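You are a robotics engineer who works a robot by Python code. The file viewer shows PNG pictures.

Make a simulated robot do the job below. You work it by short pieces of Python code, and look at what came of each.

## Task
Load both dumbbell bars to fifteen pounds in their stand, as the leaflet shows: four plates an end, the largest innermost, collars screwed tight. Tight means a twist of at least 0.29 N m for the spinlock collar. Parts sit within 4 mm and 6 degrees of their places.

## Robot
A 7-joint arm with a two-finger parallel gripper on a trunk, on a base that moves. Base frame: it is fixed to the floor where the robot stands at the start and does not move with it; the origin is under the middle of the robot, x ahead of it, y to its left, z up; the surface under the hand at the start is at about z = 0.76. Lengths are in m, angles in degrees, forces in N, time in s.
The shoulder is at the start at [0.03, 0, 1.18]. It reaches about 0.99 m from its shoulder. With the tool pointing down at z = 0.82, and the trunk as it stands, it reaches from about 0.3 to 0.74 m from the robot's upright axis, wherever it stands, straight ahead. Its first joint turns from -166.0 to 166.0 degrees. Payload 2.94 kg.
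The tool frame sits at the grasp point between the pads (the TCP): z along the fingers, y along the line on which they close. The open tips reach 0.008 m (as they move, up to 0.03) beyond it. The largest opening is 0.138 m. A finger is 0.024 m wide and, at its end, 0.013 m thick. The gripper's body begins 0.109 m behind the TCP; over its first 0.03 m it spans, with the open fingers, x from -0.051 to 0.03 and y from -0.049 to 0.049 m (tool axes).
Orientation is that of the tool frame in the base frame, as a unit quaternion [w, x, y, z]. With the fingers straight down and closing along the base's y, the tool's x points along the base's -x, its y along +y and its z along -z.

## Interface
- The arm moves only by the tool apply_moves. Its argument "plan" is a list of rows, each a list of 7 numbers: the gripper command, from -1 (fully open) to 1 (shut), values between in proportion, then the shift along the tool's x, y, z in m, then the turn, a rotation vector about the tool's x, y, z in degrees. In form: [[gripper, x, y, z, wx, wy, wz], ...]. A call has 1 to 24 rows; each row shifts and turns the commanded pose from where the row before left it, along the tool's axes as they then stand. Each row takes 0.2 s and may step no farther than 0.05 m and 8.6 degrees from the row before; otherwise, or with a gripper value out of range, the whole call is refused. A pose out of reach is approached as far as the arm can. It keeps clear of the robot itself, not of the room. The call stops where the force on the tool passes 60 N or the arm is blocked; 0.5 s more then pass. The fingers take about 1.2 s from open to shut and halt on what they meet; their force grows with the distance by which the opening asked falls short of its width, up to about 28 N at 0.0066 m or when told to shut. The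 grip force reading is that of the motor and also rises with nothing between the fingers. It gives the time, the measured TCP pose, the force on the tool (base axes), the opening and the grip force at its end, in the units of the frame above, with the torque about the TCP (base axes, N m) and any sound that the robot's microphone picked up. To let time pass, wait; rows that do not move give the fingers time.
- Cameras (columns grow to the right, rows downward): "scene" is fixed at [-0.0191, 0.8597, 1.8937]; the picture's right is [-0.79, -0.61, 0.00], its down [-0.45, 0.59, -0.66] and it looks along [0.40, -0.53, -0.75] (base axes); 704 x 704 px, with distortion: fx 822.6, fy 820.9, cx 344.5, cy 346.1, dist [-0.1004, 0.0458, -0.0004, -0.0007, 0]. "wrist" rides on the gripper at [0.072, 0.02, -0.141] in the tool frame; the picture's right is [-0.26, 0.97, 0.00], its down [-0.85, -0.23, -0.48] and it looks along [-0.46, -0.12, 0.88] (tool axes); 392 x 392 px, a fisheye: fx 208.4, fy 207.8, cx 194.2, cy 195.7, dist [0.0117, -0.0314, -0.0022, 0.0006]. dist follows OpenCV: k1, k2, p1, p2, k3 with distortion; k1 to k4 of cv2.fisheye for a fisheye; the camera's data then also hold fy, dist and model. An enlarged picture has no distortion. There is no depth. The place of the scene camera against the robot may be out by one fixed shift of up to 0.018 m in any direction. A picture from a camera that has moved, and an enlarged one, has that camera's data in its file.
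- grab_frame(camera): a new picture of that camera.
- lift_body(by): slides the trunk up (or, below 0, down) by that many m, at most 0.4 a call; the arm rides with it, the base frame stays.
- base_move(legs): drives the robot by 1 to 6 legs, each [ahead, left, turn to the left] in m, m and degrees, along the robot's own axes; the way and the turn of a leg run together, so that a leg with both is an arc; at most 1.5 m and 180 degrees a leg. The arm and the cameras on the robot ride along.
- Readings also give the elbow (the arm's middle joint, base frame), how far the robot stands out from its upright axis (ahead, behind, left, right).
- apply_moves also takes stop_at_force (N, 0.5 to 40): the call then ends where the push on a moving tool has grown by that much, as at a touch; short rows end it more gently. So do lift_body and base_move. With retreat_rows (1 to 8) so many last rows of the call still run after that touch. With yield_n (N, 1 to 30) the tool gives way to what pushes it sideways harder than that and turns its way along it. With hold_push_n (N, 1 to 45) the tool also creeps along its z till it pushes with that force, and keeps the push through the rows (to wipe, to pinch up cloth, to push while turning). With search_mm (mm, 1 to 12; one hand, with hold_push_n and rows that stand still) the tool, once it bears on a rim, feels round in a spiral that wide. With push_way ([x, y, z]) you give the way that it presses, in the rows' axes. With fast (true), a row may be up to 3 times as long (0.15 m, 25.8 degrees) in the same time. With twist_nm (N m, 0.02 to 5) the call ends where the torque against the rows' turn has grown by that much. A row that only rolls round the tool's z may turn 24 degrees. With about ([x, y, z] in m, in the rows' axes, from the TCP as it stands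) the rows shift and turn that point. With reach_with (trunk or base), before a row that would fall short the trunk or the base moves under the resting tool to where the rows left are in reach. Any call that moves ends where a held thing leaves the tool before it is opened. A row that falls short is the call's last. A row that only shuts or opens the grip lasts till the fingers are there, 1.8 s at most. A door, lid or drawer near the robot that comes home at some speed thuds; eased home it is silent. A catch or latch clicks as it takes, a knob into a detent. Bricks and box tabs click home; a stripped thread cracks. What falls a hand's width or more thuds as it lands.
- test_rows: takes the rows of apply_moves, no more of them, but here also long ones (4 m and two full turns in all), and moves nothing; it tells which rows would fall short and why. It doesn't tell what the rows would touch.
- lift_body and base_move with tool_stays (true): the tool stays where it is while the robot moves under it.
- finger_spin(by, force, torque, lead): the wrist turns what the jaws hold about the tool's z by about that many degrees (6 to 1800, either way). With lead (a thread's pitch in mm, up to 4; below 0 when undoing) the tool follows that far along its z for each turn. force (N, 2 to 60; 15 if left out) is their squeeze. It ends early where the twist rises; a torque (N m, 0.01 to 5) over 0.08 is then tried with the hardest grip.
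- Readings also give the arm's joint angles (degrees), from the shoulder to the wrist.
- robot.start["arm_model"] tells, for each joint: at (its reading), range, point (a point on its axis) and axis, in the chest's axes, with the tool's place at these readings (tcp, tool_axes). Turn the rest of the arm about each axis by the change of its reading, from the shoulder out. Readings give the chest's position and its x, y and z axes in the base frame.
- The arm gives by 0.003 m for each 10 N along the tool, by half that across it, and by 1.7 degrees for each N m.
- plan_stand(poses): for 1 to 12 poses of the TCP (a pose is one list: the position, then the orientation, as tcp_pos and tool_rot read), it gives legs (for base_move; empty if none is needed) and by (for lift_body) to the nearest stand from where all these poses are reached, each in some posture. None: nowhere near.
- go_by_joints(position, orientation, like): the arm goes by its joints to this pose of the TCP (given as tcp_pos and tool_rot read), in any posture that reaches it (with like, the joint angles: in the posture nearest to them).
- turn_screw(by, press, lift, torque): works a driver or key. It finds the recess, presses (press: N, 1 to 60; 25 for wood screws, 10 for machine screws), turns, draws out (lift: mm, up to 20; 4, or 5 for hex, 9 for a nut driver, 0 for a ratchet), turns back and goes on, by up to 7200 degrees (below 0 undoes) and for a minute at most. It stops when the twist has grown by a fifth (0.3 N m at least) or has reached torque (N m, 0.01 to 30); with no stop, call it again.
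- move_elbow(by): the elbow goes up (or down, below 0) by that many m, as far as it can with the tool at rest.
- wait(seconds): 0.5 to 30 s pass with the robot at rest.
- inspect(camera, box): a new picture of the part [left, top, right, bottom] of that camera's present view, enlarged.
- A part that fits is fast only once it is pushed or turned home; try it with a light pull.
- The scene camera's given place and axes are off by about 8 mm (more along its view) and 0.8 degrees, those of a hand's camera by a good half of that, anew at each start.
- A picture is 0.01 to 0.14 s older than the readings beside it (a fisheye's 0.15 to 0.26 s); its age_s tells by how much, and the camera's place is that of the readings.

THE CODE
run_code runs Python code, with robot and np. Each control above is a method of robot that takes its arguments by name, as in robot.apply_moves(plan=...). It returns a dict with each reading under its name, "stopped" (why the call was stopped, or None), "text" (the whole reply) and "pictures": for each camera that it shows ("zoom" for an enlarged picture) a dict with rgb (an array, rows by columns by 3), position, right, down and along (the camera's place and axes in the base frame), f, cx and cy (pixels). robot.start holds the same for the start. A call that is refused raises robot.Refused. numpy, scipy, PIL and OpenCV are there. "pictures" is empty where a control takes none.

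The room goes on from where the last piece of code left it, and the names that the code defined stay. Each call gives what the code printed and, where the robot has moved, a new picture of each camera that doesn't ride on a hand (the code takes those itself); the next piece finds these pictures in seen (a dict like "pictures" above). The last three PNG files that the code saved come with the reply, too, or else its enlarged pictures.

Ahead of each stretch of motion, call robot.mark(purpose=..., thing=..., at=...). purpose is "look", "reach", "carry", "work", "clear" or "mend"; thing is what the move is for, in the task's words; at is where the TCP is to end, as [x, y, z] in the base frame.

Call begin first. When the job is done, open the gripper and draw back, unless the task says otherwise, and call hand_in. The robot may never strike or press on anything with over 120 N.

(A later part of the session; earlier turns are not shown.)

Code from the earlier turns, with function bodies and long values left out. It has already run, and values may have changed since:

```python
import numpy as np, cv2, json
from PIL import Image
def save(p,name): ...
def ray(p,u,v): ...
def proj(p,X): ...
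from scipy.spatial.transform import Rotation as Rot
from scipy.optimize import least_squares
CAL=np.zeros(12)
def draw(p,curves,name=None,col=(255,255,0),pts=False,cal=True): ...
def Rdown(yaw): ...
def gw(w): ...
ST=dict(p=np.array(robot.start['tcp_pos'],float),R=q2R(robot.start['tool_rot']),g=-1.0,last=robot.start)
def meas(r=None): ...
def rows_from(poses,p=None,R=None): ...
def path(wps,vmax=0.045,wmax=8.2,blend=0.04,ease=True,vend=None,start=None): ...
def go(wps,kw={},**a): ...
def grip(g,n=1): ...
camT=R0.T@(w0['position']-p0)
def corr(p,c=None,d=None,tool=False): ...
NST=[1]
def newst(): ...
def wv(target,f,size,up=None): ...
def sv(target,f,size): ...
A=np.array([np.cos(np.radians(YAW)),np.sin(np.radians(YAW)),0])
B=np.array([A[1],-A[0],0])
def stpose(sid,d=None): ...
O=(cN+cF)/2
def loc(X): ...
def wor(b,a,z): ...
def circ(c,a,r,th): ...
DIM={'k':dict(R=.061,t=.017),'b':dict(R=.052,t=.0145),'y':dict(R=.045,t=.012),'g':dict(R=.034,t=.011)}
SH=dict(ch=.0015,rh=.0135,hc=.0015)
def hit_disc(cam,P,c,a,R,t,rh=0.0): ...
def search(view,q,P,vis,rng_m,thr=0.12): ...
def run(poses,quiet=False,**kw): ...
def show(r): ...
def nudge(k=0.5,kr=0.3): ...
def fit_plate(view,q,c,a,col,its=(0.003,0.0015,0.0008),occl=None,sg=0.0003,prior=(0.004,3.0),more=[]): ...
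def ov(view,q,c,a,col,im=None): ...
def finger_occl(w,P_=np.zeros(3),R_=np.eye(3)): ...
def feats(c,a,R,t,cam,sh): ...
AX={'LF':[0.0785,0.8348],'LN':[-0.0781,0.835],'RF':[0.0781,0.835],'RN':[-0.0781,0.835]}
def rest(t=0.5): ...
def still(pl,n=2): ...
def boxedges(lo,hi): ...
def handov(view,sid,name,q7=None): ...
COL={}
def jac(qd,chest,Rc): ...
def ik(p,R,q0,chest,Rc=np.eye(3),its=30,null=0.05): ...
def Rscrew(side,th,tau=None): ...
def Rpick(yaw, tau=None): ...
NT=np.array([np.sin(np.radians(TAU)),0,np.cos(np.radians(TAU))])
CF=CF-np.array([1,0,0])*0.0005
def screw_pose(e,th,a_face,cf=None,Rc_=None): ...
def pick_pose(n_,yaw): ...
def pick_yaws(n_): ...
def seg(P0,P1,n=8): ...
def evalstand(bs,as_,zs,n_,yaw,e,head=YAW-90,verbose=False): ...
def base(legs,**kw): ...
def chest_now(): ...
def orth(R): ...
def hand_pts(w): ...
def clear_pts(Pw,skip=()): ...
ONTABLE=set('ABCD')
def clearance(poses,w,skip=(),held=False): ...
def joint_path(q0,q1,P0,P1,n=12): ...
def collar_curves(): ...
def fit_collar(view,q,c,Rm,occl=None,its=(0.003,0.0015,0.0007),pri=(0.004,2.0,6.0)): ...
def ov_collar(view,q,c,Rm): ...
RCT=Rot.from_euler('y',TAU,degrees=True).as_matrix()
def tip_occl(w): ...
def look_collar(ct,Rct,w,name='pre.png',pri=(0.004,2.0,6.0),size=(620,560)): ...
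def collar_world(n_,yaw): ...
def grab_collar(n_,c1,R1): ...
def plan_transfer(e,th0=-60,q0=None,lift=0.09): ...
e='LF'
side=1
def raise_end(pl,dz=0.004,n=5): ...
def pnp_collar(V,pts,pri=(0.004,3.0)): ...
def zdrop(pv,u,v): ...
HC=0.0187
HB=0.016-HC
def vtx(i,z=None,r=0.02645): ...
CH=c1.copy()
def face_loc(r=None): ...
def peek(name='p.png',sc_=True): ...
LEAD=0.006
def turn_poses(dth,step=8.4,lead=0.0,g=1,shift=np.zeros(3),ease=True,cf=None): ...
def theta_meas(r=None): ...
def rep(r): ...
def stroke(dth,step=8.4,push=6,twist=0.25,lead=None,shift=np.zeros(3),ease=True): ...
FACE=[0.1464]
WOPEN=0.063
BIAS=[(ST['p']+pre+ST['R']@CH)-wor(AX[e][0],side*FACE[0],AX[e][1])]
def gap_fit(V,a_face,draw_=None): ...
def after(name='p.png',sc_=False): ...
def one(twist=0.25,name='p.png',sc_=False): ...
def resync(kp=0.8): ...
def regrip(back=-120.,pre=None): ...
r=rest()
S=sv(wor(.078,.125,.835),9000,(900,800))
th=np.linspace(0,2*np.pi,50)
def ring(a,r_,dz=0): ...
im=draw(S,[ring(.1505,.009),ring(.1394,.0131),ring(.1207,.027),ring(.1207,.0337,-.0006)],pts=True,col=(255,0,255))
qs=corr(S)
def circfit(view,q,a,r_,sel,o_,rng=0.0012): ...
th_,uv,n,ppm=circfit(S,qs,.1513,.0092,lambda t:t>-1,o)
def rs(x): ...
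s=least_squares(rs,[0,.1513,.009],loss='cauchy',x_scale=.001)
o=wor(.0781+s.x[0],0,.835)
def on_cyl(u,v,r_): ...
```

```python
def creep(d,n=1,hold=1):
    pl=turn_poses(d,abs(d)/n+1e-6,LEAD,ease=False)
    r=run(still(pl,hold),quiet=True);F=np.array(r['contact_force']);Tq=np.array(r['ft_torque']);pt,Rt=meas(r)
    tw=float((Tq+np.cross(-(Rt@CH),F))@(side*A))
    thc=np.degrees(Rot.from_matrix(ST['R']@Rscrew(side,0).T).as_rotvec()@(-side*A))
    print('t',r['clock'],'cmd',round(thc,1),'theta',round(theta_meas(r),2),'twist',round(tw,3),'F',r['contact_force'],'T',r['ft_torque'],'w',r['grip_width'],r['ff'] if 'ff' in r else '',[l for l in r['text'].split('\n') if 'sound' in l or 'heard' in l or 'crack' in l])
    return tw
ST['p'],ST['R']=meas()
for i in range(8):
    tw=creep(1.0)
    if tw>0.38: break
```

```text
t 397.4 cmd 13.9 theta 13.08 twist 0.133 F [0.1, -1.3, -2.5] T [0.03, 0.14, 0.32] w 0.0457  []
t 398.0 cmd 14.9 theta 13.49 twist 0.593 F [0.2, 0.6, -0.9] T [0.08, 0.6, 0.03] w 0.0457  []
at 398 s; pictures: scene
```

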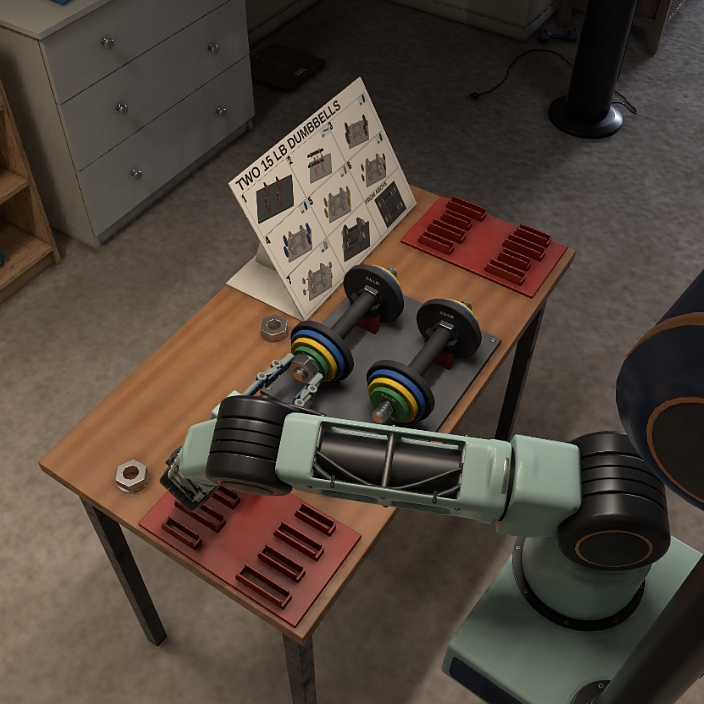

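```python
newst();pt,Rt=stpose(NST[0])
VW=wv(wor(.078,.122,.85),2600,(1200,800),up=[0,0,1]);SS=sv(wor(.078,.122,.845),9000,(700,800))
def joint_circle(views,a,r_,dz,span,rng=0.0009,label=''):
    th=np.radians(np.linspace(0,360,180,endpoint=False));x=np.array([a,r_,0.,dz])
    P=lambda x,t:circ(wor(AXB+x[2],side*x[0],.835+x[3]),A,x[1],t)
    for it in range(3):
        M=[]
        for vw,(lo,hi) in zip(views,span):
            q=corr(vw);Pw=P(x,th);L=np.array([loc(p) for p in Pw]);ang=np.degrees(np.arctan2(-(L[:,0]-AXB),L[:,2]-.835))
            idx,uv,n,ppm=search(vw,q,Pw,(ang>lo)&(ang<hi),rng if it==0 else 0.0005,thr=0.15);M.append((q,th[idx],uv,n,ppm))
        def rs(x): return np.concatenate([((proj(q,P(x,t))-uv)*n).sum(1)/ppm/0.0001 for q,t,uv,n,ppm in M]+[[(x[1]-r_)/0.0005,x[2]/0.0004,(x[3]-dz)/0.0004]])
        s=least_squares(rs,x,loss='cauchy',x_scale=.001);x=s.x
    print(label,np.round(x*1000,2),[len(m[1]) for m in M],round(np.mean(np.abs(s.fun)<1),2));return P(x,th[::2])
AXB=.0781
c1_=joint_circle([VW,SS],.1226,.027,0,[(-50,60),(-35,60)],label='flange back')
c2_=joint_circle([VW,SS],.1205,.0337,-.0005,[(-50,60),(-45,80)],label='green face edge')
i1=draw(VW,[c1_,c2_],pts=True,col=(255,0,255));i2=draw(SS,[c1_,c2_],pts=True,col=(255,0,255))
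Image.fromarray(np.hstack([i1,i2])).save('S.png')
```

```text
flange back [121.88  27.21   0.4   -0.1 ] [54, 35] 0.73
green face edge [122.21  33.29  -1.19   1.14] [57, 64] 0.9
at 398 s; pictures: S.png
```

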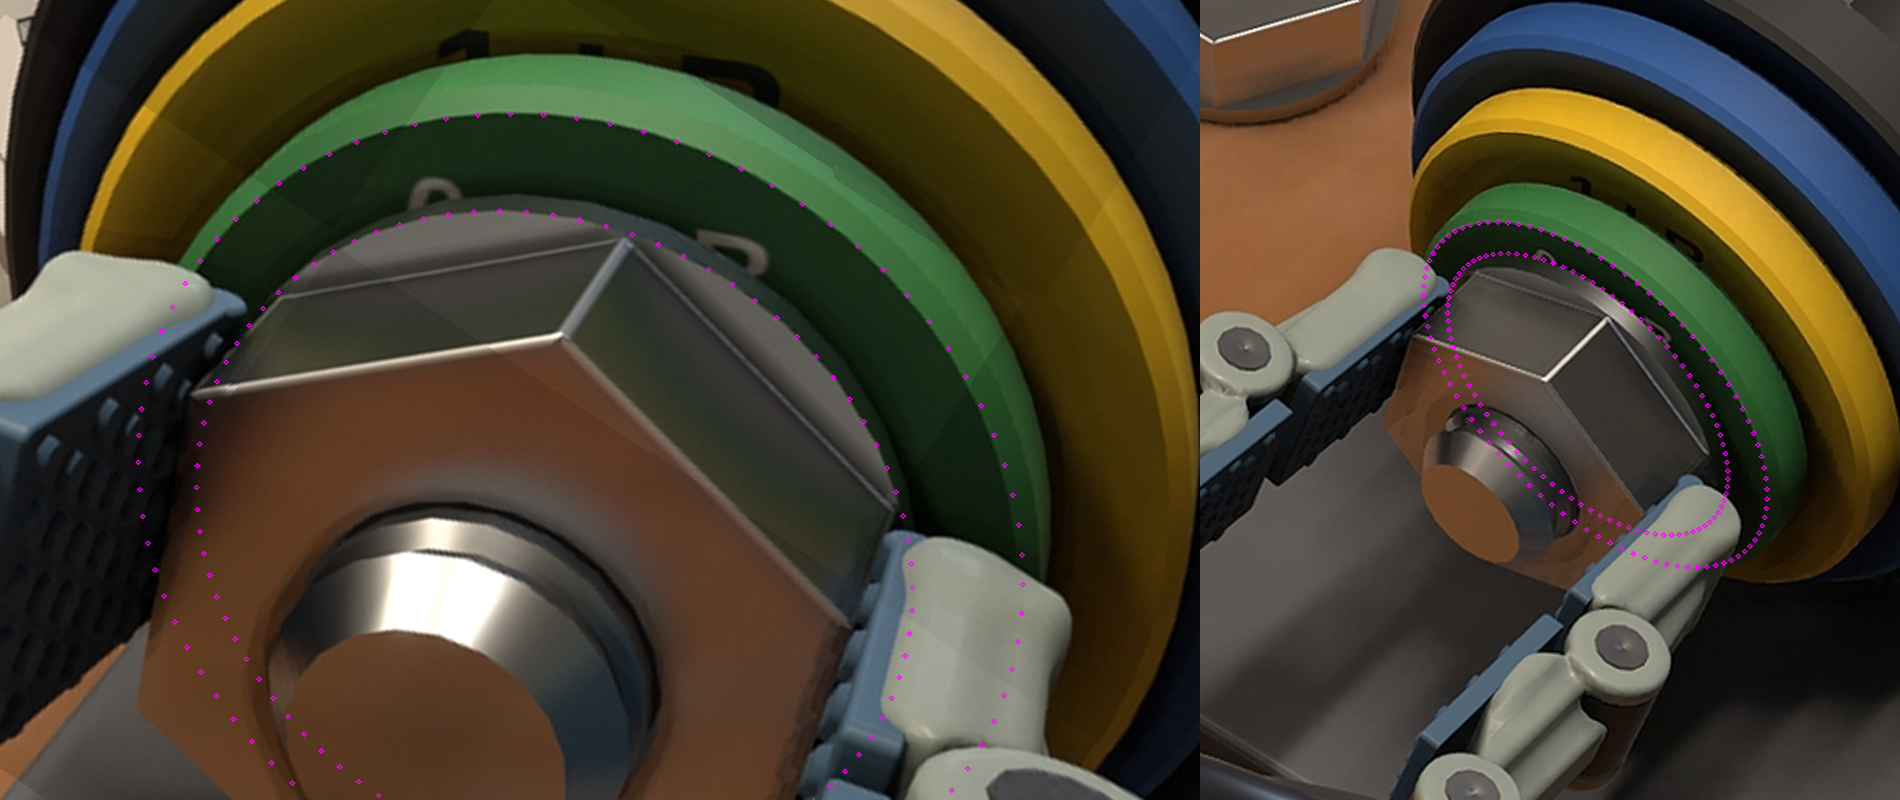

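```python
def plan_to_collar(n_,yaw,q_seed=None,wop=0.072):
    ch,Rc=chest_now();qn=ST['last']['joint angles'];g=gw(wop)
    pp=pick_pose(n_,yaw);out=(ST['p']+side*A*0.028+[0,0,0.012],ST['R']);out2=(ST['p']+side*A*0.05+[0,0,0.05],ST['R'])
    qa,er=ik(*out2,qn,ch,Rc,its=20,null=0.0)
    up=(pp[0]+[0,0,0.075],pp[1])
    qb,er2=ik(*up,q_seed or [0,65,10,60,-10,50,0],ch,Rc,its=40,null=0.0);print(np.round(qa),np.round(qb),er,er2)
    jp=joint_path(qa,qb,out2,up,n=8);wps=[(out[0],out[1],ST['g']),(out2[0],out2[1],g)]
    for i,(p,R) in enumerate(jp):
        s=(i+1)/8;p=p.copy();p[2]=max(p[2],out2[0][2]*(1-s)+up[0][2]*s)
        wps.append((p,R,g))
    wps.append((pp[0]+[0,0,0.028],pp[1],g))
    return path(wps,vmax=0.045,blend=0.02),pp
ST['g']=gw(WOPEN)
pl,pp=plan_to_collar('A',8.7)
print(len(pl),clearance(pl[1:],0.072,skip='A'));print([np.round(loc(p),3).tolist() for p,_,_ in pl[::3]])
print(robot.test_rows(plan=rows_from(pl))['text'])
```

```text
[-34.  78. -21.  80. -56.  73. -15.] [ -8.  60.   8.  71. -11.  39.  10.] 3.882987040787273e-07 2.6791402178656478e-06
18 {'table': (0.036, 16), 'rack': (0.049, 9), 'bells': (0.04, 0)}
[[0.076, 0.181, 0.855], [0.07, 0.224, 0.892], [0.075, 0.265, 0.887], [0.102, 0.32, 0.882], [0.147, 0.377, 0.878], [0.205, 0.423, 0.871]]
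every row is in reach
at 398 s; pictures: scene
```

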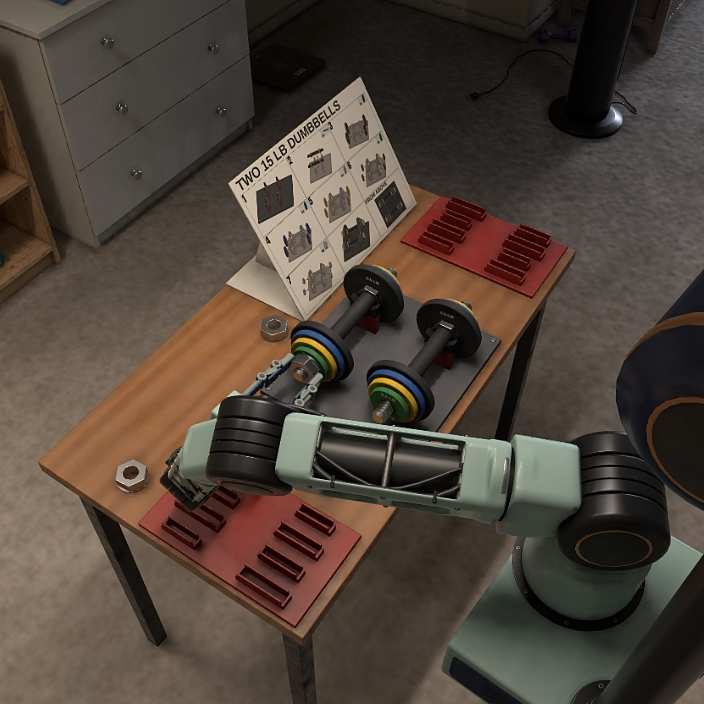

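```python
CC,FLC=collar_curves();CC[1]=(CC[1][0]*np.array([.0134/.0136,.0134/.0136,1]),CC[1][1])
def collar_world(n_,yaw):
    c=COL[n_]['c'].copy();c[2]=0.7792-HC;return c,Rdown(yaw)
def grab_collar(n_,c1,R1):
    pt,Rt=stpose(NST[0]);cam=pt+Rt@(camT+CAL[6:9]);top=pt+Rt@(c1-R1[:,2]*HC)
    top=cam+(top-cam)*(0.7792-cam[2])/(top[2]-cam[2]);cw=top-[0,0,0.0195]
    dyaw=np.degrees(Rot.from_matrix(RCT.T@R1).as_rotvec())[2]
    Rn=ST['R']@Rot.from_rotvec(NT*np.radians(dyaw)).as_matrix()
    tgt=cw-Rt@CF;err=pt-ST['p']
    print('collar',np.round(loc(cw)*1000,1),'target',np.round(loc(tgt)*1000,1))
    go([(ST['p']+(tgt-pt)+0.3*err,Rn,gw(0.066))],vmax=0.014)
    pt,Rt=meas();d=cw-(pt+Rt@CF);dt=Rt.T@d;print('  off (tool)',np.round(dt*1000,1))
    if abs(d[2])>0.002 or abs(dt[0])>0.0025: run([(ST['p']+0.8*d,ST['R'],ST['g'])])
    r=grip(1.0)
    assert 0.042<r['grip_width']<0.048,'grip'
    ONTABLE.discard(n_)
    pt,Rt=meas();ch_=Rt.T@(top-[0,0,HC]-pt);ch_[1]=0;print('  expected in hand',np.round(ch_*1000,1));return ch_
robot.mark(purpose='clear',thing='spinlock collar',at=pl[2][0].tolist())
ST['g']=1;grip(gw(WOPEN))
robot.mark(purpose='reach',thing='spinlock collar',at=pp[0].tolist())
r=run(still(pl));n_='A'
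pt,Rt=meas();cw,Rw=collar_world(n_,8.7)
c1,R1,fr,V=look_collar(Rt.T@(cw-pt),Rt.T@Rw,0.072,pri=(0.004,0.5,4))
S=sv(wor(.078,.125,.84),9000,(800,700));save(S,'S.png')
```

```text
t 398.5  loc [ 76.3 160.  844.8] err [ 0.3 -0.1  0.4] [ 0.27  0.54 -0.03] F [-0.9 -0.8  0.6] T [0.02 0.01 0.02] w 0.0638 ff 0.0 q [-29.6, 84.6, -22.0, 76.2, -57.9, 68.2, -13.3]
   > mean force: [0.18, 0.18, -0.16]
t 402.7  loc [208.4 425.3 828.4] err [0.4 0.1 2.3] [ 0.09  0.41 -0.05] F [-1.   0.2  0. ] T [-0.04  0.01  0.  ] w 0.0717 ff 0.0 q [-9.9, 63.8, 4.1, 69.3, -6.8, 36.4, 7.4]
   > mean force: [-0.24, 0.02, 0.11]
collar in tool [ 6.7 -0.2 67.8] -> [ 6.3 -0.6 67.5] rot [-0.3 -0.5  0. ] 0.84 144 loc [214.4 425.2 761.1]
at 403 s; pictures: scene, pre.png, S.png
```

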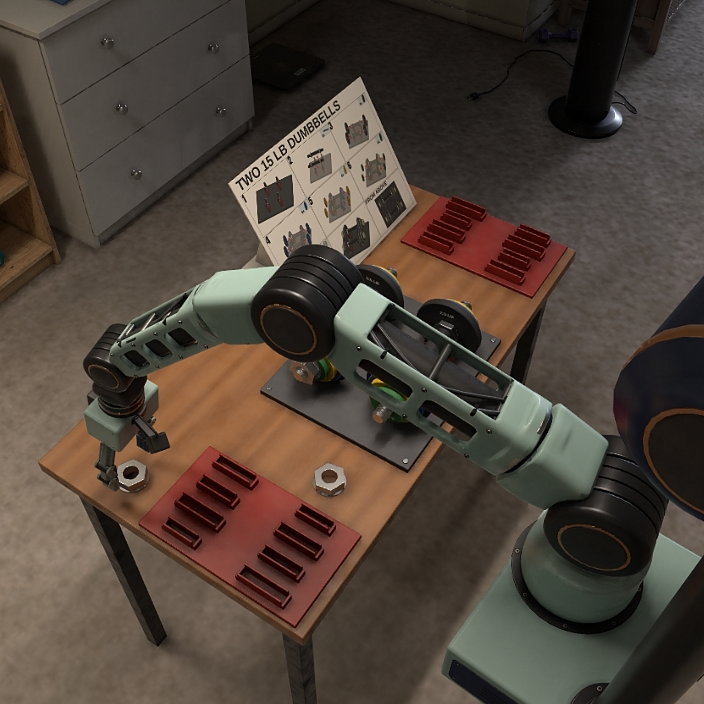

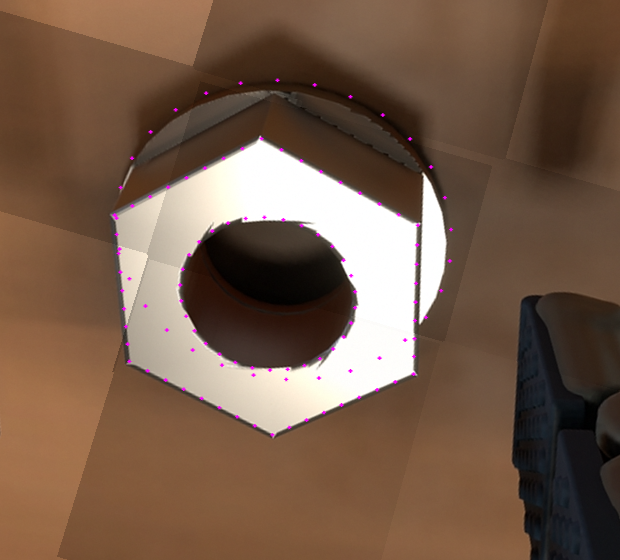

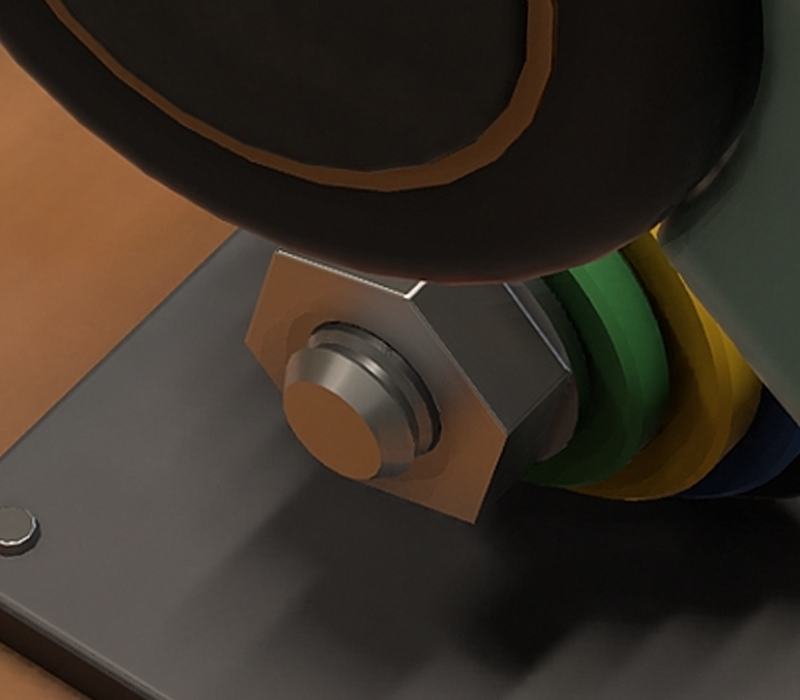

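```python
CHe=grab_collar(n_,c1,R1)
e='LN';side=1;AX['LN']=[-0.0783,0.835]
nudge(0.4,0.2)
pl,s0=plan_transfer(e,q0=[-15,75,0,90,-72,85,-70],lift=0.08)
print(len(pl),clearance(pl[2:-4],0.046,held=True),clearance(pl[-4:],0.046))
print('strokes',clearance([screw_pose(e,t,a) for a in(.15,.135,.1216) for t in range(-60,63,10)],0.063))
st=[screw_pose(e,t,0.15)+(1,) for t in(-30,0,30,62)]
print(robot.test_rows(plan=rows_from(pl[1::2]+[pl[-1]]+st))['text'])
```

```text
collar [214.8 425.  759.7] target [208.7 424.5 798.2]
t 404.2  loc [206.7 424.9 799.1] err [-1.9  0.4  2.6] [0.19 0.07 0.11] F [ 0.6 -0.8  0.1] T [-0.03 -0.02 -0.02] w 0.0655 ff 0.1 q [-10.0, 67.2, 3.9, 68.0, -6.8, 34.2, 7.5]
  off (tool) [-1.6 -0.7  1.3]
t 405.4  loc [206.8 424.7 799.2] err [-1.9  0.2  2.7] [0.08 0.07 0.1 ] F [ 0.1 -0.8  2.9] T [0.   0.03 0.  ] w 0.046 ff 27.9 q [-10.1, 67.2, 3.9, 67.9, -6.8, 34.2, 7.5]
   > mean force: [-0.14, -0.08, 1.03]
  expected in hand [-0.5  0.  39.5]
[-10.  59.   4.  71.  -7.  40.   7.] [-21.  77.   5.  92. -63.  93. -68.] 8.436211874510055e-07 1.33741563205088e-07
24 {'rack': (0.039, 3), 'bells': (0.034, 17), 'colB': (0.05, 17)} {'table': (0.031, 3), 'stand': (0.028, 3), 'rack': (0.006, 3), 'bells': (0.023, 3), 'colB': (0.016, 3)}
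strokes {'table': (0.024, 0), 'stand': (0.014, 38), 'rack': (0.008, 12), 'bells': (0.007, 38), 'colB': (0.009, 0)}
every row is in reach
at 405 s; pictures: scene
```

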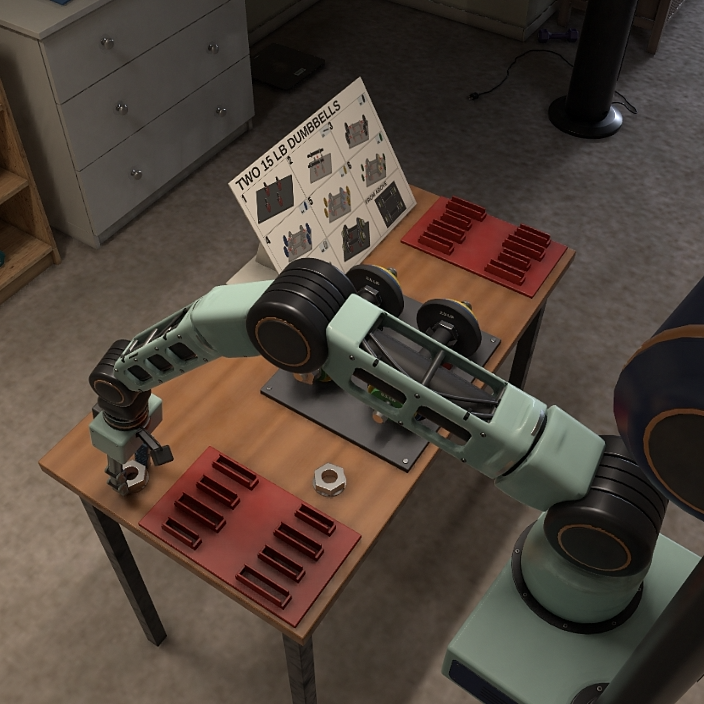

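```python
def held_collar(CHe):
    newst();pt,Rt=stpose(NST[0])
    V=wv(pt+Rt@(CF+[0.012,0,0]),1150,(800,800),up=Rt@np.array([1.,0,0]));q=corr(V,tool=True)
    th=np.linspace(0,2*np.pi,90,endpoint=False);best=None
    for dx in(0,.0015,-.0015):
        x=np.array([dx,0,0.])
        Pf=lambda x,t:circ(CHe+x-NT*(HC-0.0002),NT,0.0130,t)
        for rng in(0.002,0.001,0.0006):
            idx,uv,n,ppm=search(V,q,Pf(x,th),np.ones(90,bool),rng,thr=0.2)
            s=least_squares(lambda x:np.r_[((proj(q,Pf(x,th[idx]))-uv)*n).sum(1)/ppm/0.0002,x[0]/0.003,x[1]/0.0003,x[2]/0.0003],x,loss='cauchy',x_scale=.001);x=s.x
        sc_=np.sum(np.abs(s.fun)<1)
        if best is None or sc_>best[0]: best=(sc_,x.copy())
    c=CHe+best[1];c[1]=0
    im=np.ascontiguousarray(V['rgb']).copy()
    for p_ in proj(q,np.vstack([Pf(best[1],th[::2]),c+np.array([vtx(i) for i in range(6)]+[vtx(i,HB) for i in(0,1,5)])@RCT.T])): cv2.circle(im,(int(p_[0]*16),int(p_[1]*16)),24,(255,0,255),-1,cv2.LINE_AA,4)
    qq=corr(V);cs=[]
    for col,a in(('g',.1168),('y',.1066)):
        c2,a2,fr,nn=fit_plate(V,qq,wor(AX[e][0],side*a,.8344),A,col,occl=lambda cam,P:(finger_occl(.046,pt,Rt)(cam,P)|hit_disc(cam,P,pt+Rt@(c-NT*.009),A,.03,.02)|(hit_disc(cam,P,wor(AX[e][0],side*.1168,.8344),A,.036,.01) if col=='y' else False)),its=(.003,.0015,.0008),prior=(.0015,0.5))
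        # take the plate's known place along the bar
        o=qq['position'];c2=o+(c2-o)*(side*a-(o-O)@A)/((c2-o)@A)
        print(' ',col,np.round(loc(c2)*1000,1),round(fr,2),nn);im=ov(V,qq,c2,a2,col,im);cs.append(loc(c2))
    Image.fromarray(im).save('held.png')
    ax=np.mean(cs,0)+[0,0,0.0006];l=loc(pt+Rt@c)
    print('in hand',np.round(c*1000,1),best[0],'face',np.round(l*1000,1),'axis seen',np.round(ax[[0,2]]*1000,1),'lean',np.round(np.degrees([(Rt@NT)@B,(Rt@NT)[2]]),2))
    return c,l,ax
robot.mark(purpose='carry',thing='spinlock collar',at=screw_pose(e,-60,0.15)[0].tolist())
r=run(still(raise_end(pl,0.003),2))
CH,l,ax=held_collar(CHe)
```

```text
t 408.5  loc [-12.3 311.7 886.7] err [ 0.8 -1.7  1.8] [-0.    0.14  0.24] F [ 1.   0.4 -1.2] T [ 0.03 -0.   -0.02] w 0.046 ff 28.4 q [-16.0, 56.4, 3.4, 88.0, -33.1, 72.1, -35.9]
t 411.3  loc [-71.4 203.7 840.9] err [ 1.4  1.3 -0.2] [0.45 0.09 0.27] F [ 0.4  0.9 -2.1] T [ 0.08 -0.03  0.  ] w 0.046 ff 28.1 q [-24.0, 80.1, -2.5, 91.1, -60.5, 86.3, -69.5]
   > mean force: [0.17, -0.52, -2.14]
  g [-77.7 116.8 835.6] 0.99 101
  y [-77.8 106.6 835.5] 0.98 63
in hand [ 0.   0.  39.6] 77 face [-77.7 164.5 837. ] axis seen [-77.7 836.1] lean [ 0.27 -0.39]
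at 411 s; pictures: scene, held.png
```

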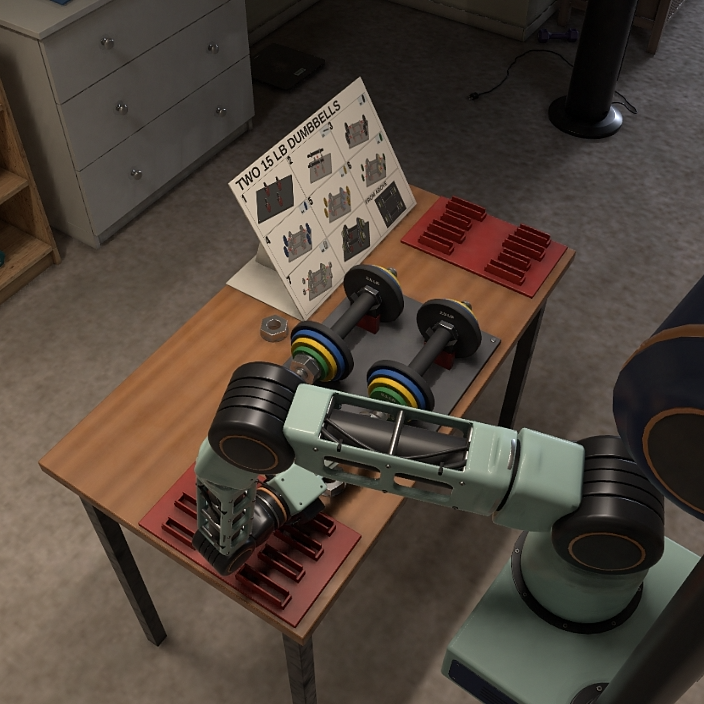

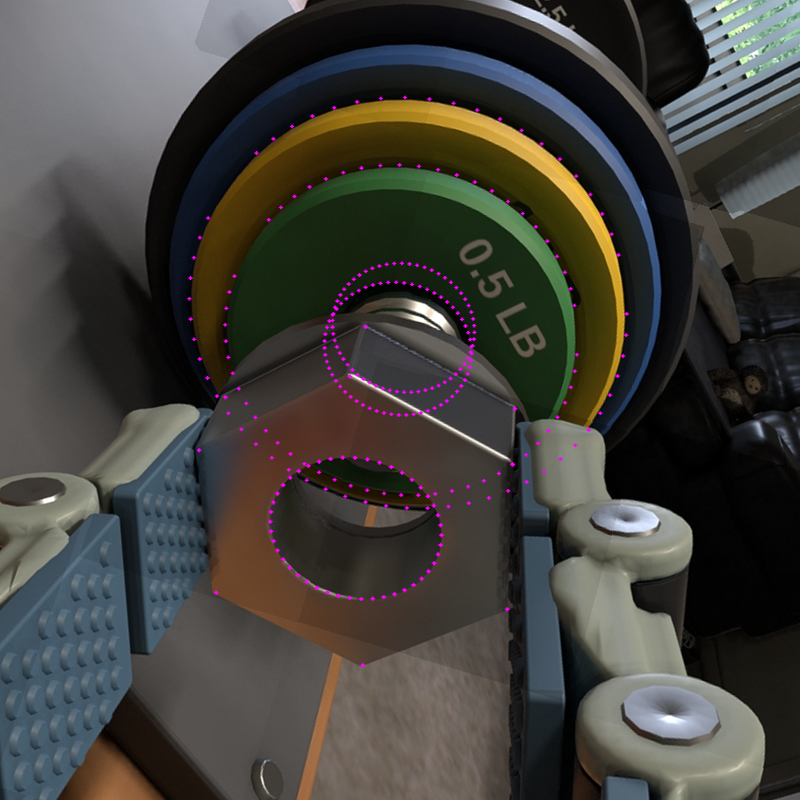

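```python
DIM['g']['R']=0.0347;DIM['y']['R']=0.0446
def start_thread(l,ax):
    tb=0.5*(ax[0]+AX[e][0]);tz=0.5*(ax[2]+AX[e][1])
    d=(tb-l[0])*B+np.array([0,0,tz-l[2]]);err=meas()[0]-ST['p'];d=d+0.3*(err-A*(err@A))
    p1=ST['p']+d-side*A*0.003;rem=side*l[1]-0.003-0.148
    s=[0,0.004]+list(np.arange(0.007,rem+0.008,0.002))
    r=run([(p1-side*A*x,ST['R'],1) for x in s],stop_at_force=6);fl=face_loc();print('touch',np.round(fl*1000,1))
    assert r['stopped'] and 0.1435<side*fl[1]<0.150,'not on the chamfer'
    robot.mark(purpose='work',thing='spinlock collar',at=screw_pose(e,0,0.122)[0].tolist())
    F=np.array(r['contact_force'])+[0,0,2.1];Fl=F-A*(F@A)
    r=stroke(122,shift=np.clip(Fl*0.00012,-.0007,.0007));assert not r['stopped']
    f2=face_loc();print('advance',(fl[1]-f2[1])*side*1000)
    F=np.array(r['contact_force'])+[0,0,2.1];Fl=F-A*(F@A);pb=ST['p'].copy();d=np.clip(Fl*0.00012,-.001,.001)
    r=run([(pb+d+side*A*x,ST['R'],1) for x in(0.003,0.0055,0.0065,0.0065,0.0065)]);rep(r)
    Fa=np.array(r['mean force'])@(side*A);moved=side*(face_loc()[1]-f2[1])
    print('pull',Fa,'moved',moved*1000)
    assert Fa<-4 and moved<0.0015,'thread not caught'
    FACE[0]=side*f2[1]
start_thread(l,ax)
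V=peek(sc_=False);gap_fit(V,FACE[0])
```

```text
t 413.8 STOP loc [-72.2 186.4 840.7] err [ 0.5 -0.   0.5] [0.49 0.09 0.12] F [ 0.3  1.9 -0.6] T [ 0.14 -0.04  0.  ] w 0.046 ff 27.8 q [-22.9, 80.1, -3.5, 92.3, -61.7, 84.5, -69.0]
   > stopped in row 10: the force on the tool changed by as much as was asked; the commanded pose now lies on the row's line, as far along as the tool got
touch [-78.7 147.5 836.6]
t 417.6  loc [-85.1 184.4 839.1] err [ 0.8  2.1 -1. ] [-0.06  0.63  0.49] F [ 3.5  7.2 -1.1] T [0.09 0.08 0.16] w 0.046 ff 27.7 q [-48.6, 84.0, -22.1, 109.6, -61.2, 59.3, 62.1]
   theta 61.4 face [-78.2 145.6 835.5] twist 0.089
advance 1.96178121089699
t 418.7  loc [-85.  184.5 839.1] err [ 0.5 -4.3 -1.1] [0.06 0.46 0.61] F [ 4.4 -5.9 -3.7] T [-0.   -0.02  0.23] w 0.046 ff 27.4 q [-48.7, 84.0, -22.2, 109.6, -61.0, 59.4, 62.1]
   > mean force: [4.29, -4.88, -3.56]
   theta 61.5 face [-78.  145.7 835.5] twist -0.03
pull -5.170803416156103 moved 0.11558009695802896
   gap 25.9 axis [-80.  836.2] green face 121.6 collar face 147.5 in tool [ 1.5  0.4 37.3] inl 0.68 hole 40
at 419 s; pictures: scene, p.png
```

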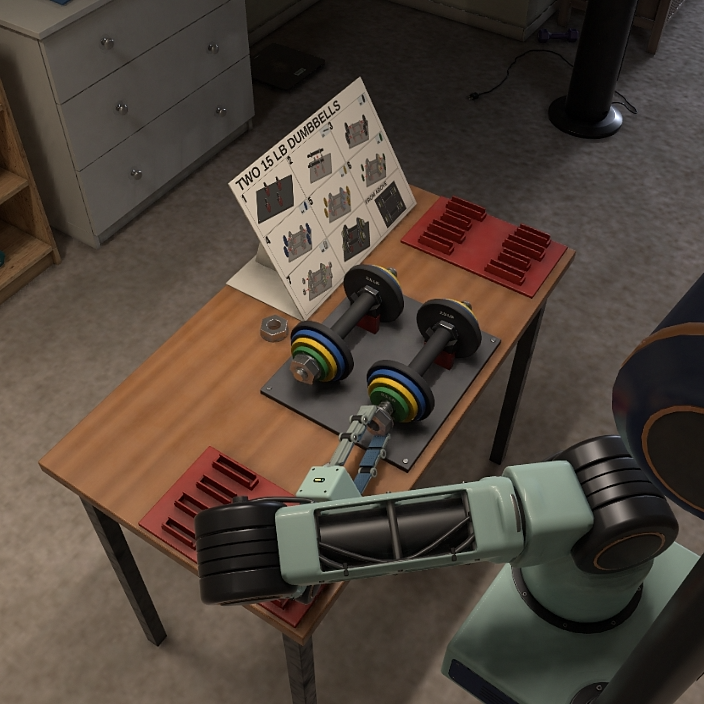

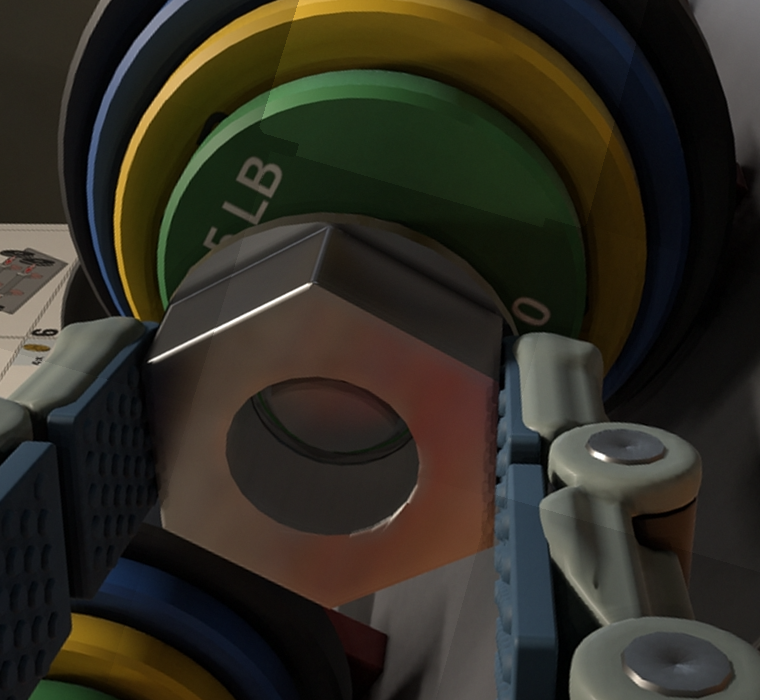

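```python
import inspect as _i
def gap_fit(V,a_face,draw_=None):
    sid=V['st'];pt,Rt=stpose(sid);q=corr(V);cam=q['position'];ax=side*A
    b0,z0=AX[e];tg,ty=DIM['g']['t'],DIM['y']['t']
    x=np.zeros(4);th=np.linspace(0,2*np.pi,90,endpoint=False)
    def model(x):
        o=wor(b0+x[0],0,z0+x[1]);ag=0.1216+x[2];af=ag+(a_face-0.1216)+x[3];sag=np.array([0,0,-.0006])
        C={}
        for col,ac in(('g',ag-tg/2),('y',ag-tg-ty/2)):
            Cc,vis=feats(o+ax*ac+sag,A,DIM[col]['R'],DIM[col]['t'],cam,SH)
            for f in('rimB','rimF','face','faceB'): C[col+f]=(Cc[f],vis[f])
        C['hole']=(circ(o+ax*(af+HC-0.0002),A,0.0130,th),np.ones(90,bool))
        return C,o,ag,af
    fo=finger_occl(0.046,pt,Rt)
    for rng in(0.003,0.0015,0.0008):
        C,o,ag,af=model(x);M=[]
        for f,(P,v) in C.items():
            v=v.copy()
            if f!='hole':
                v&=~fo(cam,P)&~hit_disc(cam,P,o+ax*(af+HC/2),A,0.029,HC*1.1)
                if f[0]=='y': v&=~hit_disc(cam,P,o+ax*(ag-tg/2),A,0.0365,tg)
            else: v&=~hit_disc(cam,P,o+ax*0.146,A,0.0128,0.012)
            idx,uv,n,ppm=search(V,q,P,v,rng,thr=0.15)
            if len(idx): M.append((f,idx,uv,n,ppm))
        def res(x):
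            C=model(x)[0]
            return np.concatenate([((proj(q,C[f][0][idx])-uv)*n).sum(1)/ppm/0.0002 for f,idx,uv,n,ppm in M]+[x[:2]/0.001,x[2:3]/0.001,x[3:]/0.004])
        s=least_squares(res,x,loss='cauchy',x_scale=0.001);x=s.x
    C,o,ag,af=model(x);ct=Rt.T@(o+ax*af-pt)
    print('   gap',round((af-ag)*1000,1),'tracked',round((a_face-.1216)*1000,1),'axis',np.round(np.array([b0+x[0],z0+x[1]])*1000,1),'green face',round(ag*1000,1),'in tool',np.round(ct*1000,1),'inl',round(np.mean(np.abs(s.fun)<1),2))
    return af-ag,af,ct
TURN=[122.]
def after(name='p.png',sc_=False):
    V=peek(name,sc_);gap,af,ct=gap_fit(V,FACE[0])
    if abs(gap-(FACE[0]-0.1216))>0.004: raise Exception('collar not where expected')
    FACE[0]+=0.15*(gap+0.1216-FACE[0]);return gap
def one(sc_=False,step=8.4):
    regrip(back=-120)
    r=stroke(120,step=step,push=0,twist=0.25)
    assert not r['stopped'],'stroke stopped'
    FACE[0]-=LEAD/3;TURN[0]+=120
    return after('p.png',sc_)
CH=np.array([0.0003,0,0.0386]);BIAS[0]=np.zeros(3);FACE[0]=0.1463
gap_fit(V,FACE[0])
for i in range(11): gap=one(sc_=(i==10))
print(TURN)
```

```text
gap 26.3 tracked 24.7 axis [-79.9 836.2] green face 121.5 in tool [ 1.4  0.4 37. ] inl 0.8
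t 424.3  loc [-72.7 185.3 840.5] err [-0.4  1.1  1.8] [ 0.16  0.15 -0.17] F [-0.6  0.8  0.5] T [-0.01 -0.03  0.03] w 0.046 ff 27.9 q [-23.9, 80.3, -4.9, 92.3, -60.6, 83.4, -67.7]
   theta -58.3 face [-78.8 147.4 836.7] twist -0.035
t 427.9  loc [-83.9 182.8 838.6] err [0.6 0.6 0.3] [0.06 0.08 0.19] F [ 1.5  0.2 -1. ] T [-0.04 -0.03  0.17] w 0.046 ff 27.4 q [-48.2, 84.9, -22.1, 108.4, -60.6, 59.4, 62.0]
   theta 61.8 face [-77.6 144.9 835.2] twist -0.028
   gap 24.6 tracked 22.7 axis [-79.6 835.9] green face 121.1 in tool [ 2.2  0.3 37.5] inl 0.75
t 432.9  loc [-73.8 184.4 838.4] err [-1.5  1.9 -0.3] [ 0.11  0.31 -0.18] F [-0.3  0.4 -0.7] T [ 0.01 -0.01  0.02] w 0.046 ff 27.6 q [-23.8, 81.1, -4.9, 91.6, -60.6, 83.4, -67.6]
   theta -58.5 face [-79.9 146.5 834.6] twist -0.007
t 436.5  loc [-82.7 181.5 839.1] err [1.8 1.  0.8] [0.27 0.14 0.39] F [ 6.5 -0.8 -4.7] T [0.02 0.02 0.11] w 0.046 ff 28.1 q [-48.4, 84.6, -22.3, 109.1, -61.2, 59.1, 62.5]
   theta 61.7 face [-76.2 143.7 835.6] twist 0.011
   gap 22.6 tracked 21.0 axis [-78.8 836.5] green face 120.5 in tool [ 3.2  0.3 38.7] inl 0.71
t 442.3  loc [-74.3 182.1 838.6] err [-2.   1.4 -0.1] [-0.03  0.17 -0.31] F [-0.4 -0.9  0.4] T [ 0.    0.01 -0.02] w 0.046 ff 26.8 q [-23.7, 81.0, -5.1, 91.8, -60.6, 83.3, -67.6]
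   theta -58.4 face [-80.5 144.2 834.9] twist 0.006
t 445.9  loc [-81.7 180.5 839. ] err [2.8 1.7 0.7] [0.33 0.01 0.62] F [11.3 -1.  -1.1] T [ 0.16 -0.    0.11] w 0.046 ff 27.3 q [-48.0, 84.7, -22.2, 108.9, -61.6, 58.9, 62.7]
   theta 61.8 face [-75.1 142.6 835.4] twist 0.031
   gap 20.4 tracked 19.2 axis [-78.9 837.2] green face 121.6 in tool [ 4.1  0.2 38.4] inl 0.75
t 451.3  loc [-74.5 178.9 839.2] err [-2.2 -0.1  0.5] [-0.04 -0.06 -0.4 ] F [ 0.2  0.9 -0.3] T [ 0.01 -0.03 -0.01] w 0.046 ff 27.7 q [-23.4, 81.1, -5.2, 92.0, -61.0, 82.9, -67.3]
   theta -58.1 face [-80.8 140.9 835.5] twist -0.028
t 454.9  loc [-82.  176.3 838.5] err [ 2.5 -0.7  0.2] [0.4  0.19 0.61] F [12.6 -4.2 -0.4] T [ 0.2  -0.01  0.18] w 0.046 ff 27.8 q [-47.4, 84.7, -22.2, 109.0, -62.3, 58.9, 63.1]
   theta 61.6 face [-75.4 138.4 834.9] twist 0.029
   gap 18.6 tracked 17.4 axis [-79.2 836.8] green face 120.6 in tool [ 4.6  0.3 36.9] inl 0.7
t 461.4  loc [-75.6 178.5 839. ] err [-3.3  1.4  0.3] [ 0.13  0.13 -0.6 ] F [ 1.5  1.1 -2.2] T [-0.06 -0.07 -0.05] w 0.046 ff 27.7 q [-23.1, 81.1, -5.0, 92.1, -60.9, 83.0, -67.3]
   theta -58.4 face [-82.  140.7 835.2] twist -0.046
t 464.9  loc [-79.6 175.6 837.2] err [ 4.9  0.5 -1.1] [0.39 0.06 0.53] F [11.4 -2.3 -3.8] T [0.36 0.04 0.37] w 0.046 ff 28.1 q [-47.3, 85.3, -22.2, 108.5, -62.1, 58.8, 63.1]
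   theta 61.7 face [-73.1 137.7 833.6] twist 0.06
   gap 16.4 tracked 15.6 axis [-78.  836.1] green face 120.8 in tool [ 5.6  0.2 38. ] inl 0.75
t 470.9  loc [-76.4 175.9 837. ] err [-4.1  0.6 -1.7] [ 0.26  0.17 -0.13] F [ 4.8 -1.2 -1.6] T [ 0.19 -0.03  0.  ] w 0.046 ff 27.6 q [-23.1, 81.5, -5.2, 92.1, -61.3, 82.5, -67.2]
   theta -58.5 face [-82.5 138.  833.1] twist -0.005
t 474.5  loc [-81.6 174.3 838.3] err [ 2.9  1.1 -0. ] [0.39 0.43 0.96] F [21.1 -5.9 -0.6] T [0.19 0.05 0.52] w 0.046 ff 27.7 q [-47.6, 85.9, -22.5, 108.6, -62.4, 58.2, 63.4]
   theta 61.3 face [-74.8 136.5 834.6] twist 0.12
   gap 14.7 tracked 13.7 axis [-79.4 837. ] green face 121.2 in tool [ 5.4  0.2 38. ] inl 0.75
t 480.4  loc [-78.1 171.4 836.2] err [-5.8 -2.  -2.5] [ 0.25  0.19 -0.31] F [ 4.2 -1.4 -3.5] T [ 0.12 -0.07 -0.04] w 0.0523 ff 27.9 q [-22.8, 82.1, -5.5, 91.7, -61.3, 82.3, -67.2]
   theta -58.6 face [-84.4 133.5 832.4] twist -0.03
Traceback (most recent call last):
  File "code95", line 46, in <module>
    for i in range(11): gap=one(sc_=(i==10))
                            ~~~^^^^^^^^^^^^^
  File "code95", line 39, in one
    regrip(back=-120)
    ~~~~~~^^^^^^^^^^^
  File "code85", line 25, in regrip
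    assert not r['stopped'] and 0.0435<r['grip_width']<0.048,'regrip'
           ^^^^^^^^^^^^^^^^^^^^^^^^^^^^^^^^^^^^^^^^^^^^^^^^^
AssertionError: regrip
at 480 s; pictures: scene, p.png
```

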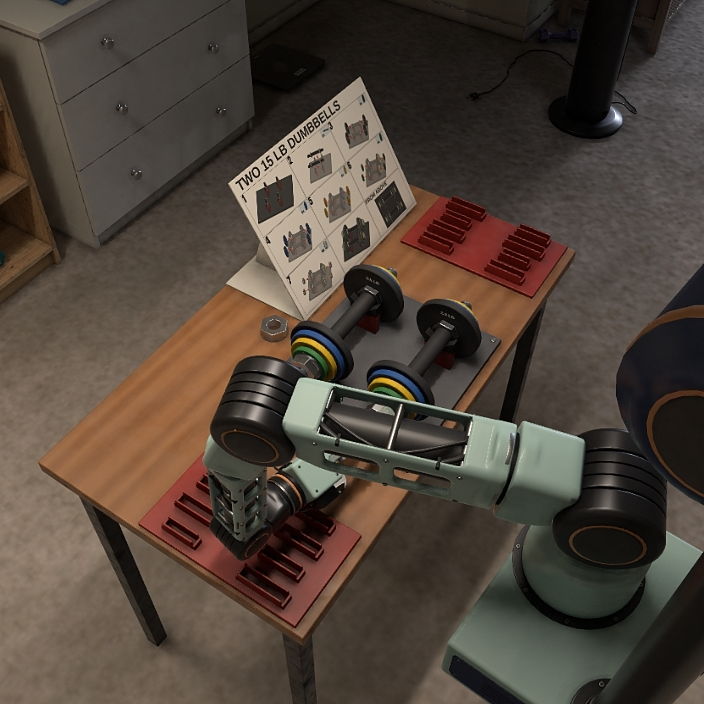

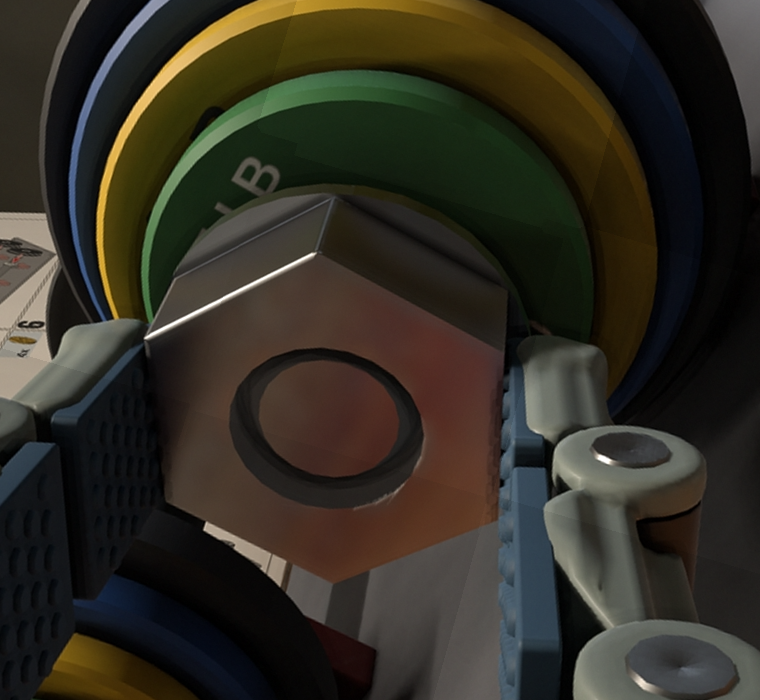

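```python
V=peek(sc_=False)
try: gap_fit(V,FACE[0])
except Exception as ex: print(ex)
print(TURN,FACE)
```

```text
gap 14.1 tracked 13.8 axis [-79.2 835.4] green face 121.5 in tool [ 5.6 -0.1 35.4] inl 0.79
[842.0] [np.float64(0.13544521688836322)]
at 480 s; pictures: p.png
```

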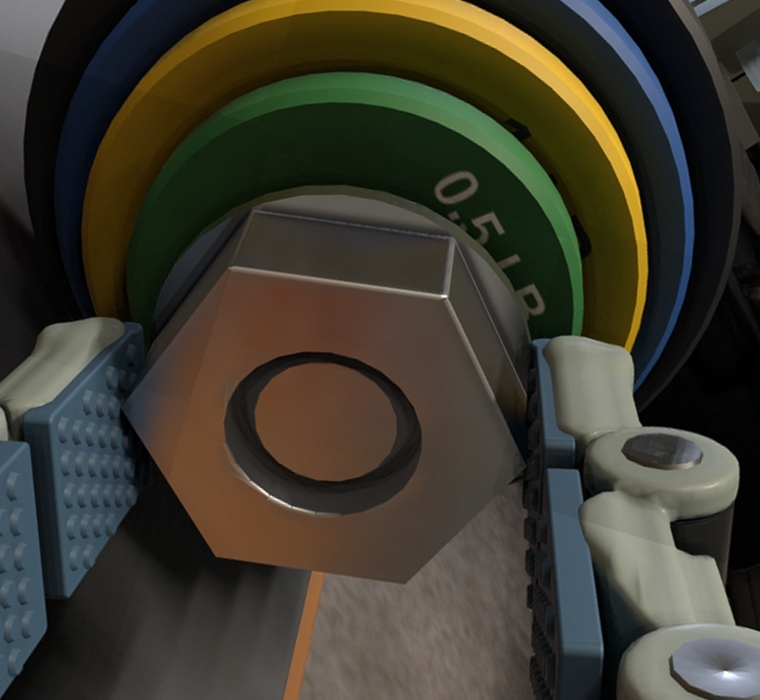

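```python
def axis_pt(a=0.0): return wor(AX[e][0],side*a,AX[e][1])
def th_cmd(): return np.degrees(Rot.from_matrix(ST['R']@Rscrew(side,0).T).as_rotvec()@(-side*A))
def ease_s(n):
    v=np.r_[0.6,np.ones(n-1),0.4] if n>=5 else np.ones(n);return np.cumsum(v)/v.sum()
def about_axis(p,R,dth,adv=0.0):
    ax=-side*A;Q=Rot.from_rotvec(ax*np.radians(dth)).as_matrix();C=axis_pt()
    return C+Q@(p-C)+ax*adv,Q@R
def regrip(th_to):
    g=gw(WOPEN);p,R=ST['p'].copy(),ST['R'].copy();d=th_to-th_cmd()
    Rn=Rscrew(side,th_to);pn=axis_pt(FACE[0])-Rn@CH
    pb,Rb=about_axis(pn,Rn,-d)            # the nominal pose, seen at the present angle
    w=Rot.from_matrix(Rb@R.T).as_rotvec();pl=[(p,R,g)]
    for x in ease_s(int(np.ceil(abs(d)/8.2))):
        f=min(1,x*abs(d)/25+0.2) if x<1 else 1
        R1=Rot.from_rotvec(w*x).as_matrix()@R;c=(p+R@CH)*(1-f)+(pb+Rb@CH)*f
        pl.append(about_axis(c-R1@CH,R1,d*x)+(g,))
    pl.append((pl[-1][0],pl[-1][1],1))
    r=run(pl,quiet=True);show(r);rep(r)
    assert not r['stopped'] and 0.0435<r['grip_width']<0.048,'regrip'
    resync(0.7);return r
def stroke(dth,step=8.4,twist=0.25,push=0):
    p,R=ST['p'].copy(),ST['R'].copy();th0=theta_meas()
    pl=[about_axis(p,R,dth*x,LEAD*dth*x/360)+(1,) for x in ease_s(int(np.ceil(abs(dth)/step)))]
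    kw=dict(twist_nm=twist)
    if push: kw.update(hold_push_n=push,push_way=[float(x) for x in NT])
    r=robot.apply_moves(plan=rows_from(pl),**kw);ST.update(last=r,g=1,p=pl[-1][0],R=pl[-1][1])
    if r['stopped']: ST['p'],ST['R']=meas(r)
    elif push:
        Fa=np.array(r['contact_force'])@(side*A);ST['p']=ST['p']+A*((meas(r)[0]-ST['p'])@A)-side*A*max(0,Fa)*0.0004
    done_=theta_meas(r)-th0;FACE[0]-=LEAD*done_/360;TURN[0]+=done_
    show(r);rep(r);return r
def one(sc_=False,step=8.4):
    regrip(round(theta_meas()-120,1))
    r=stroke(61.5-theta_meas(),step=step)
    assert not r['stopped'],'stroke stopped'
    return after('p.png',sc_)
AX['LN']=[-0.0787,0.8357]
robot.mark(purpose='mend',thing='spinlock collar',at=screw_pose(e,-22.6,0.136)[0].tolist())
ST['p'],ST['R']=meas();FACE[0]=0.1358;TURN[0]-=24
regrip(-22.6)
robot.mark(purpose='work',thing='spinlock collar',at=screw_pose(e,0,0.122)[0].tolist())
r=stroke(61.5-theta_meas());gap=after()
gap=one()
```

```text
t 484.2  loc [-74.8 172.7 845.9] err [ 1.2 -1.1  3.7] [-0.39 -0.12 -0.14] F [ 5.6 -2.8 -0.5] T [ 0.02 -0.1  -0.06] w 0.0462 ff 27.7 q [-28.8, 77.9, -10.5, 99.6, -61.5, 72.4, -30.1]
   theta -22.5 face [-77.6 134.7 839.6] twist -0.065
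t 486.7  loc [-87.1 171.  840.2] err [ 0.4 -1.2  0.6] [-0.26  0.45 -0.61] F [ 2.3 -3.9 -0.6] T [0.06 0.01 0.01] w 0.0462 ff 27.5 q [-48.0, 86.8, -23.1, 107.6, -59.5, 58.1, 61.2]
   theta 61.0 face [-81.4 133.  836.9] twist 0.01
   gap 13.5 tracked 12.8 axis [-79.  835.8] green face 120.7 in tool [-2.7  0.1 38. ] inl 0.7
t 492.3  loc [-70.8 172.4 840.3] err [ 1.8 -0.1  1. ] [-0.36 -0.16 -0.14] F [ 3.4 -1.   0.3] T [-0.08 -0.02 -0.01] w 0.0462 ff 27.7 q [-23.3, 83.0, -6.2, 90.1, -60.9, 82.6, -68.2]
   theta -58.8 face [-77.  134.4 836.9] twist -0.014
t 495.8  loc [-84.9 168.7 840.6] err [ 1.  -2.   1.1] [ 0.03 -0.06 -0.08] F [ 5.4 -1.9 -2.1] T [0.07 0.03 0.01] w 0.0462 ff 27.5 q [-47.9, 86.6, -23.4, 108.0, -60.6, 57.5, 62.1]
   theta 61.4 face [-78.8 130.7 837.1] twist 0.041
   gap 12.0 tracked 10.9 axis [-79.5 837.1] green face 120.5 in tool [ 0.6  0.2 36.9] inl 0.88
at 496 s; pictures: scene, p.png
```

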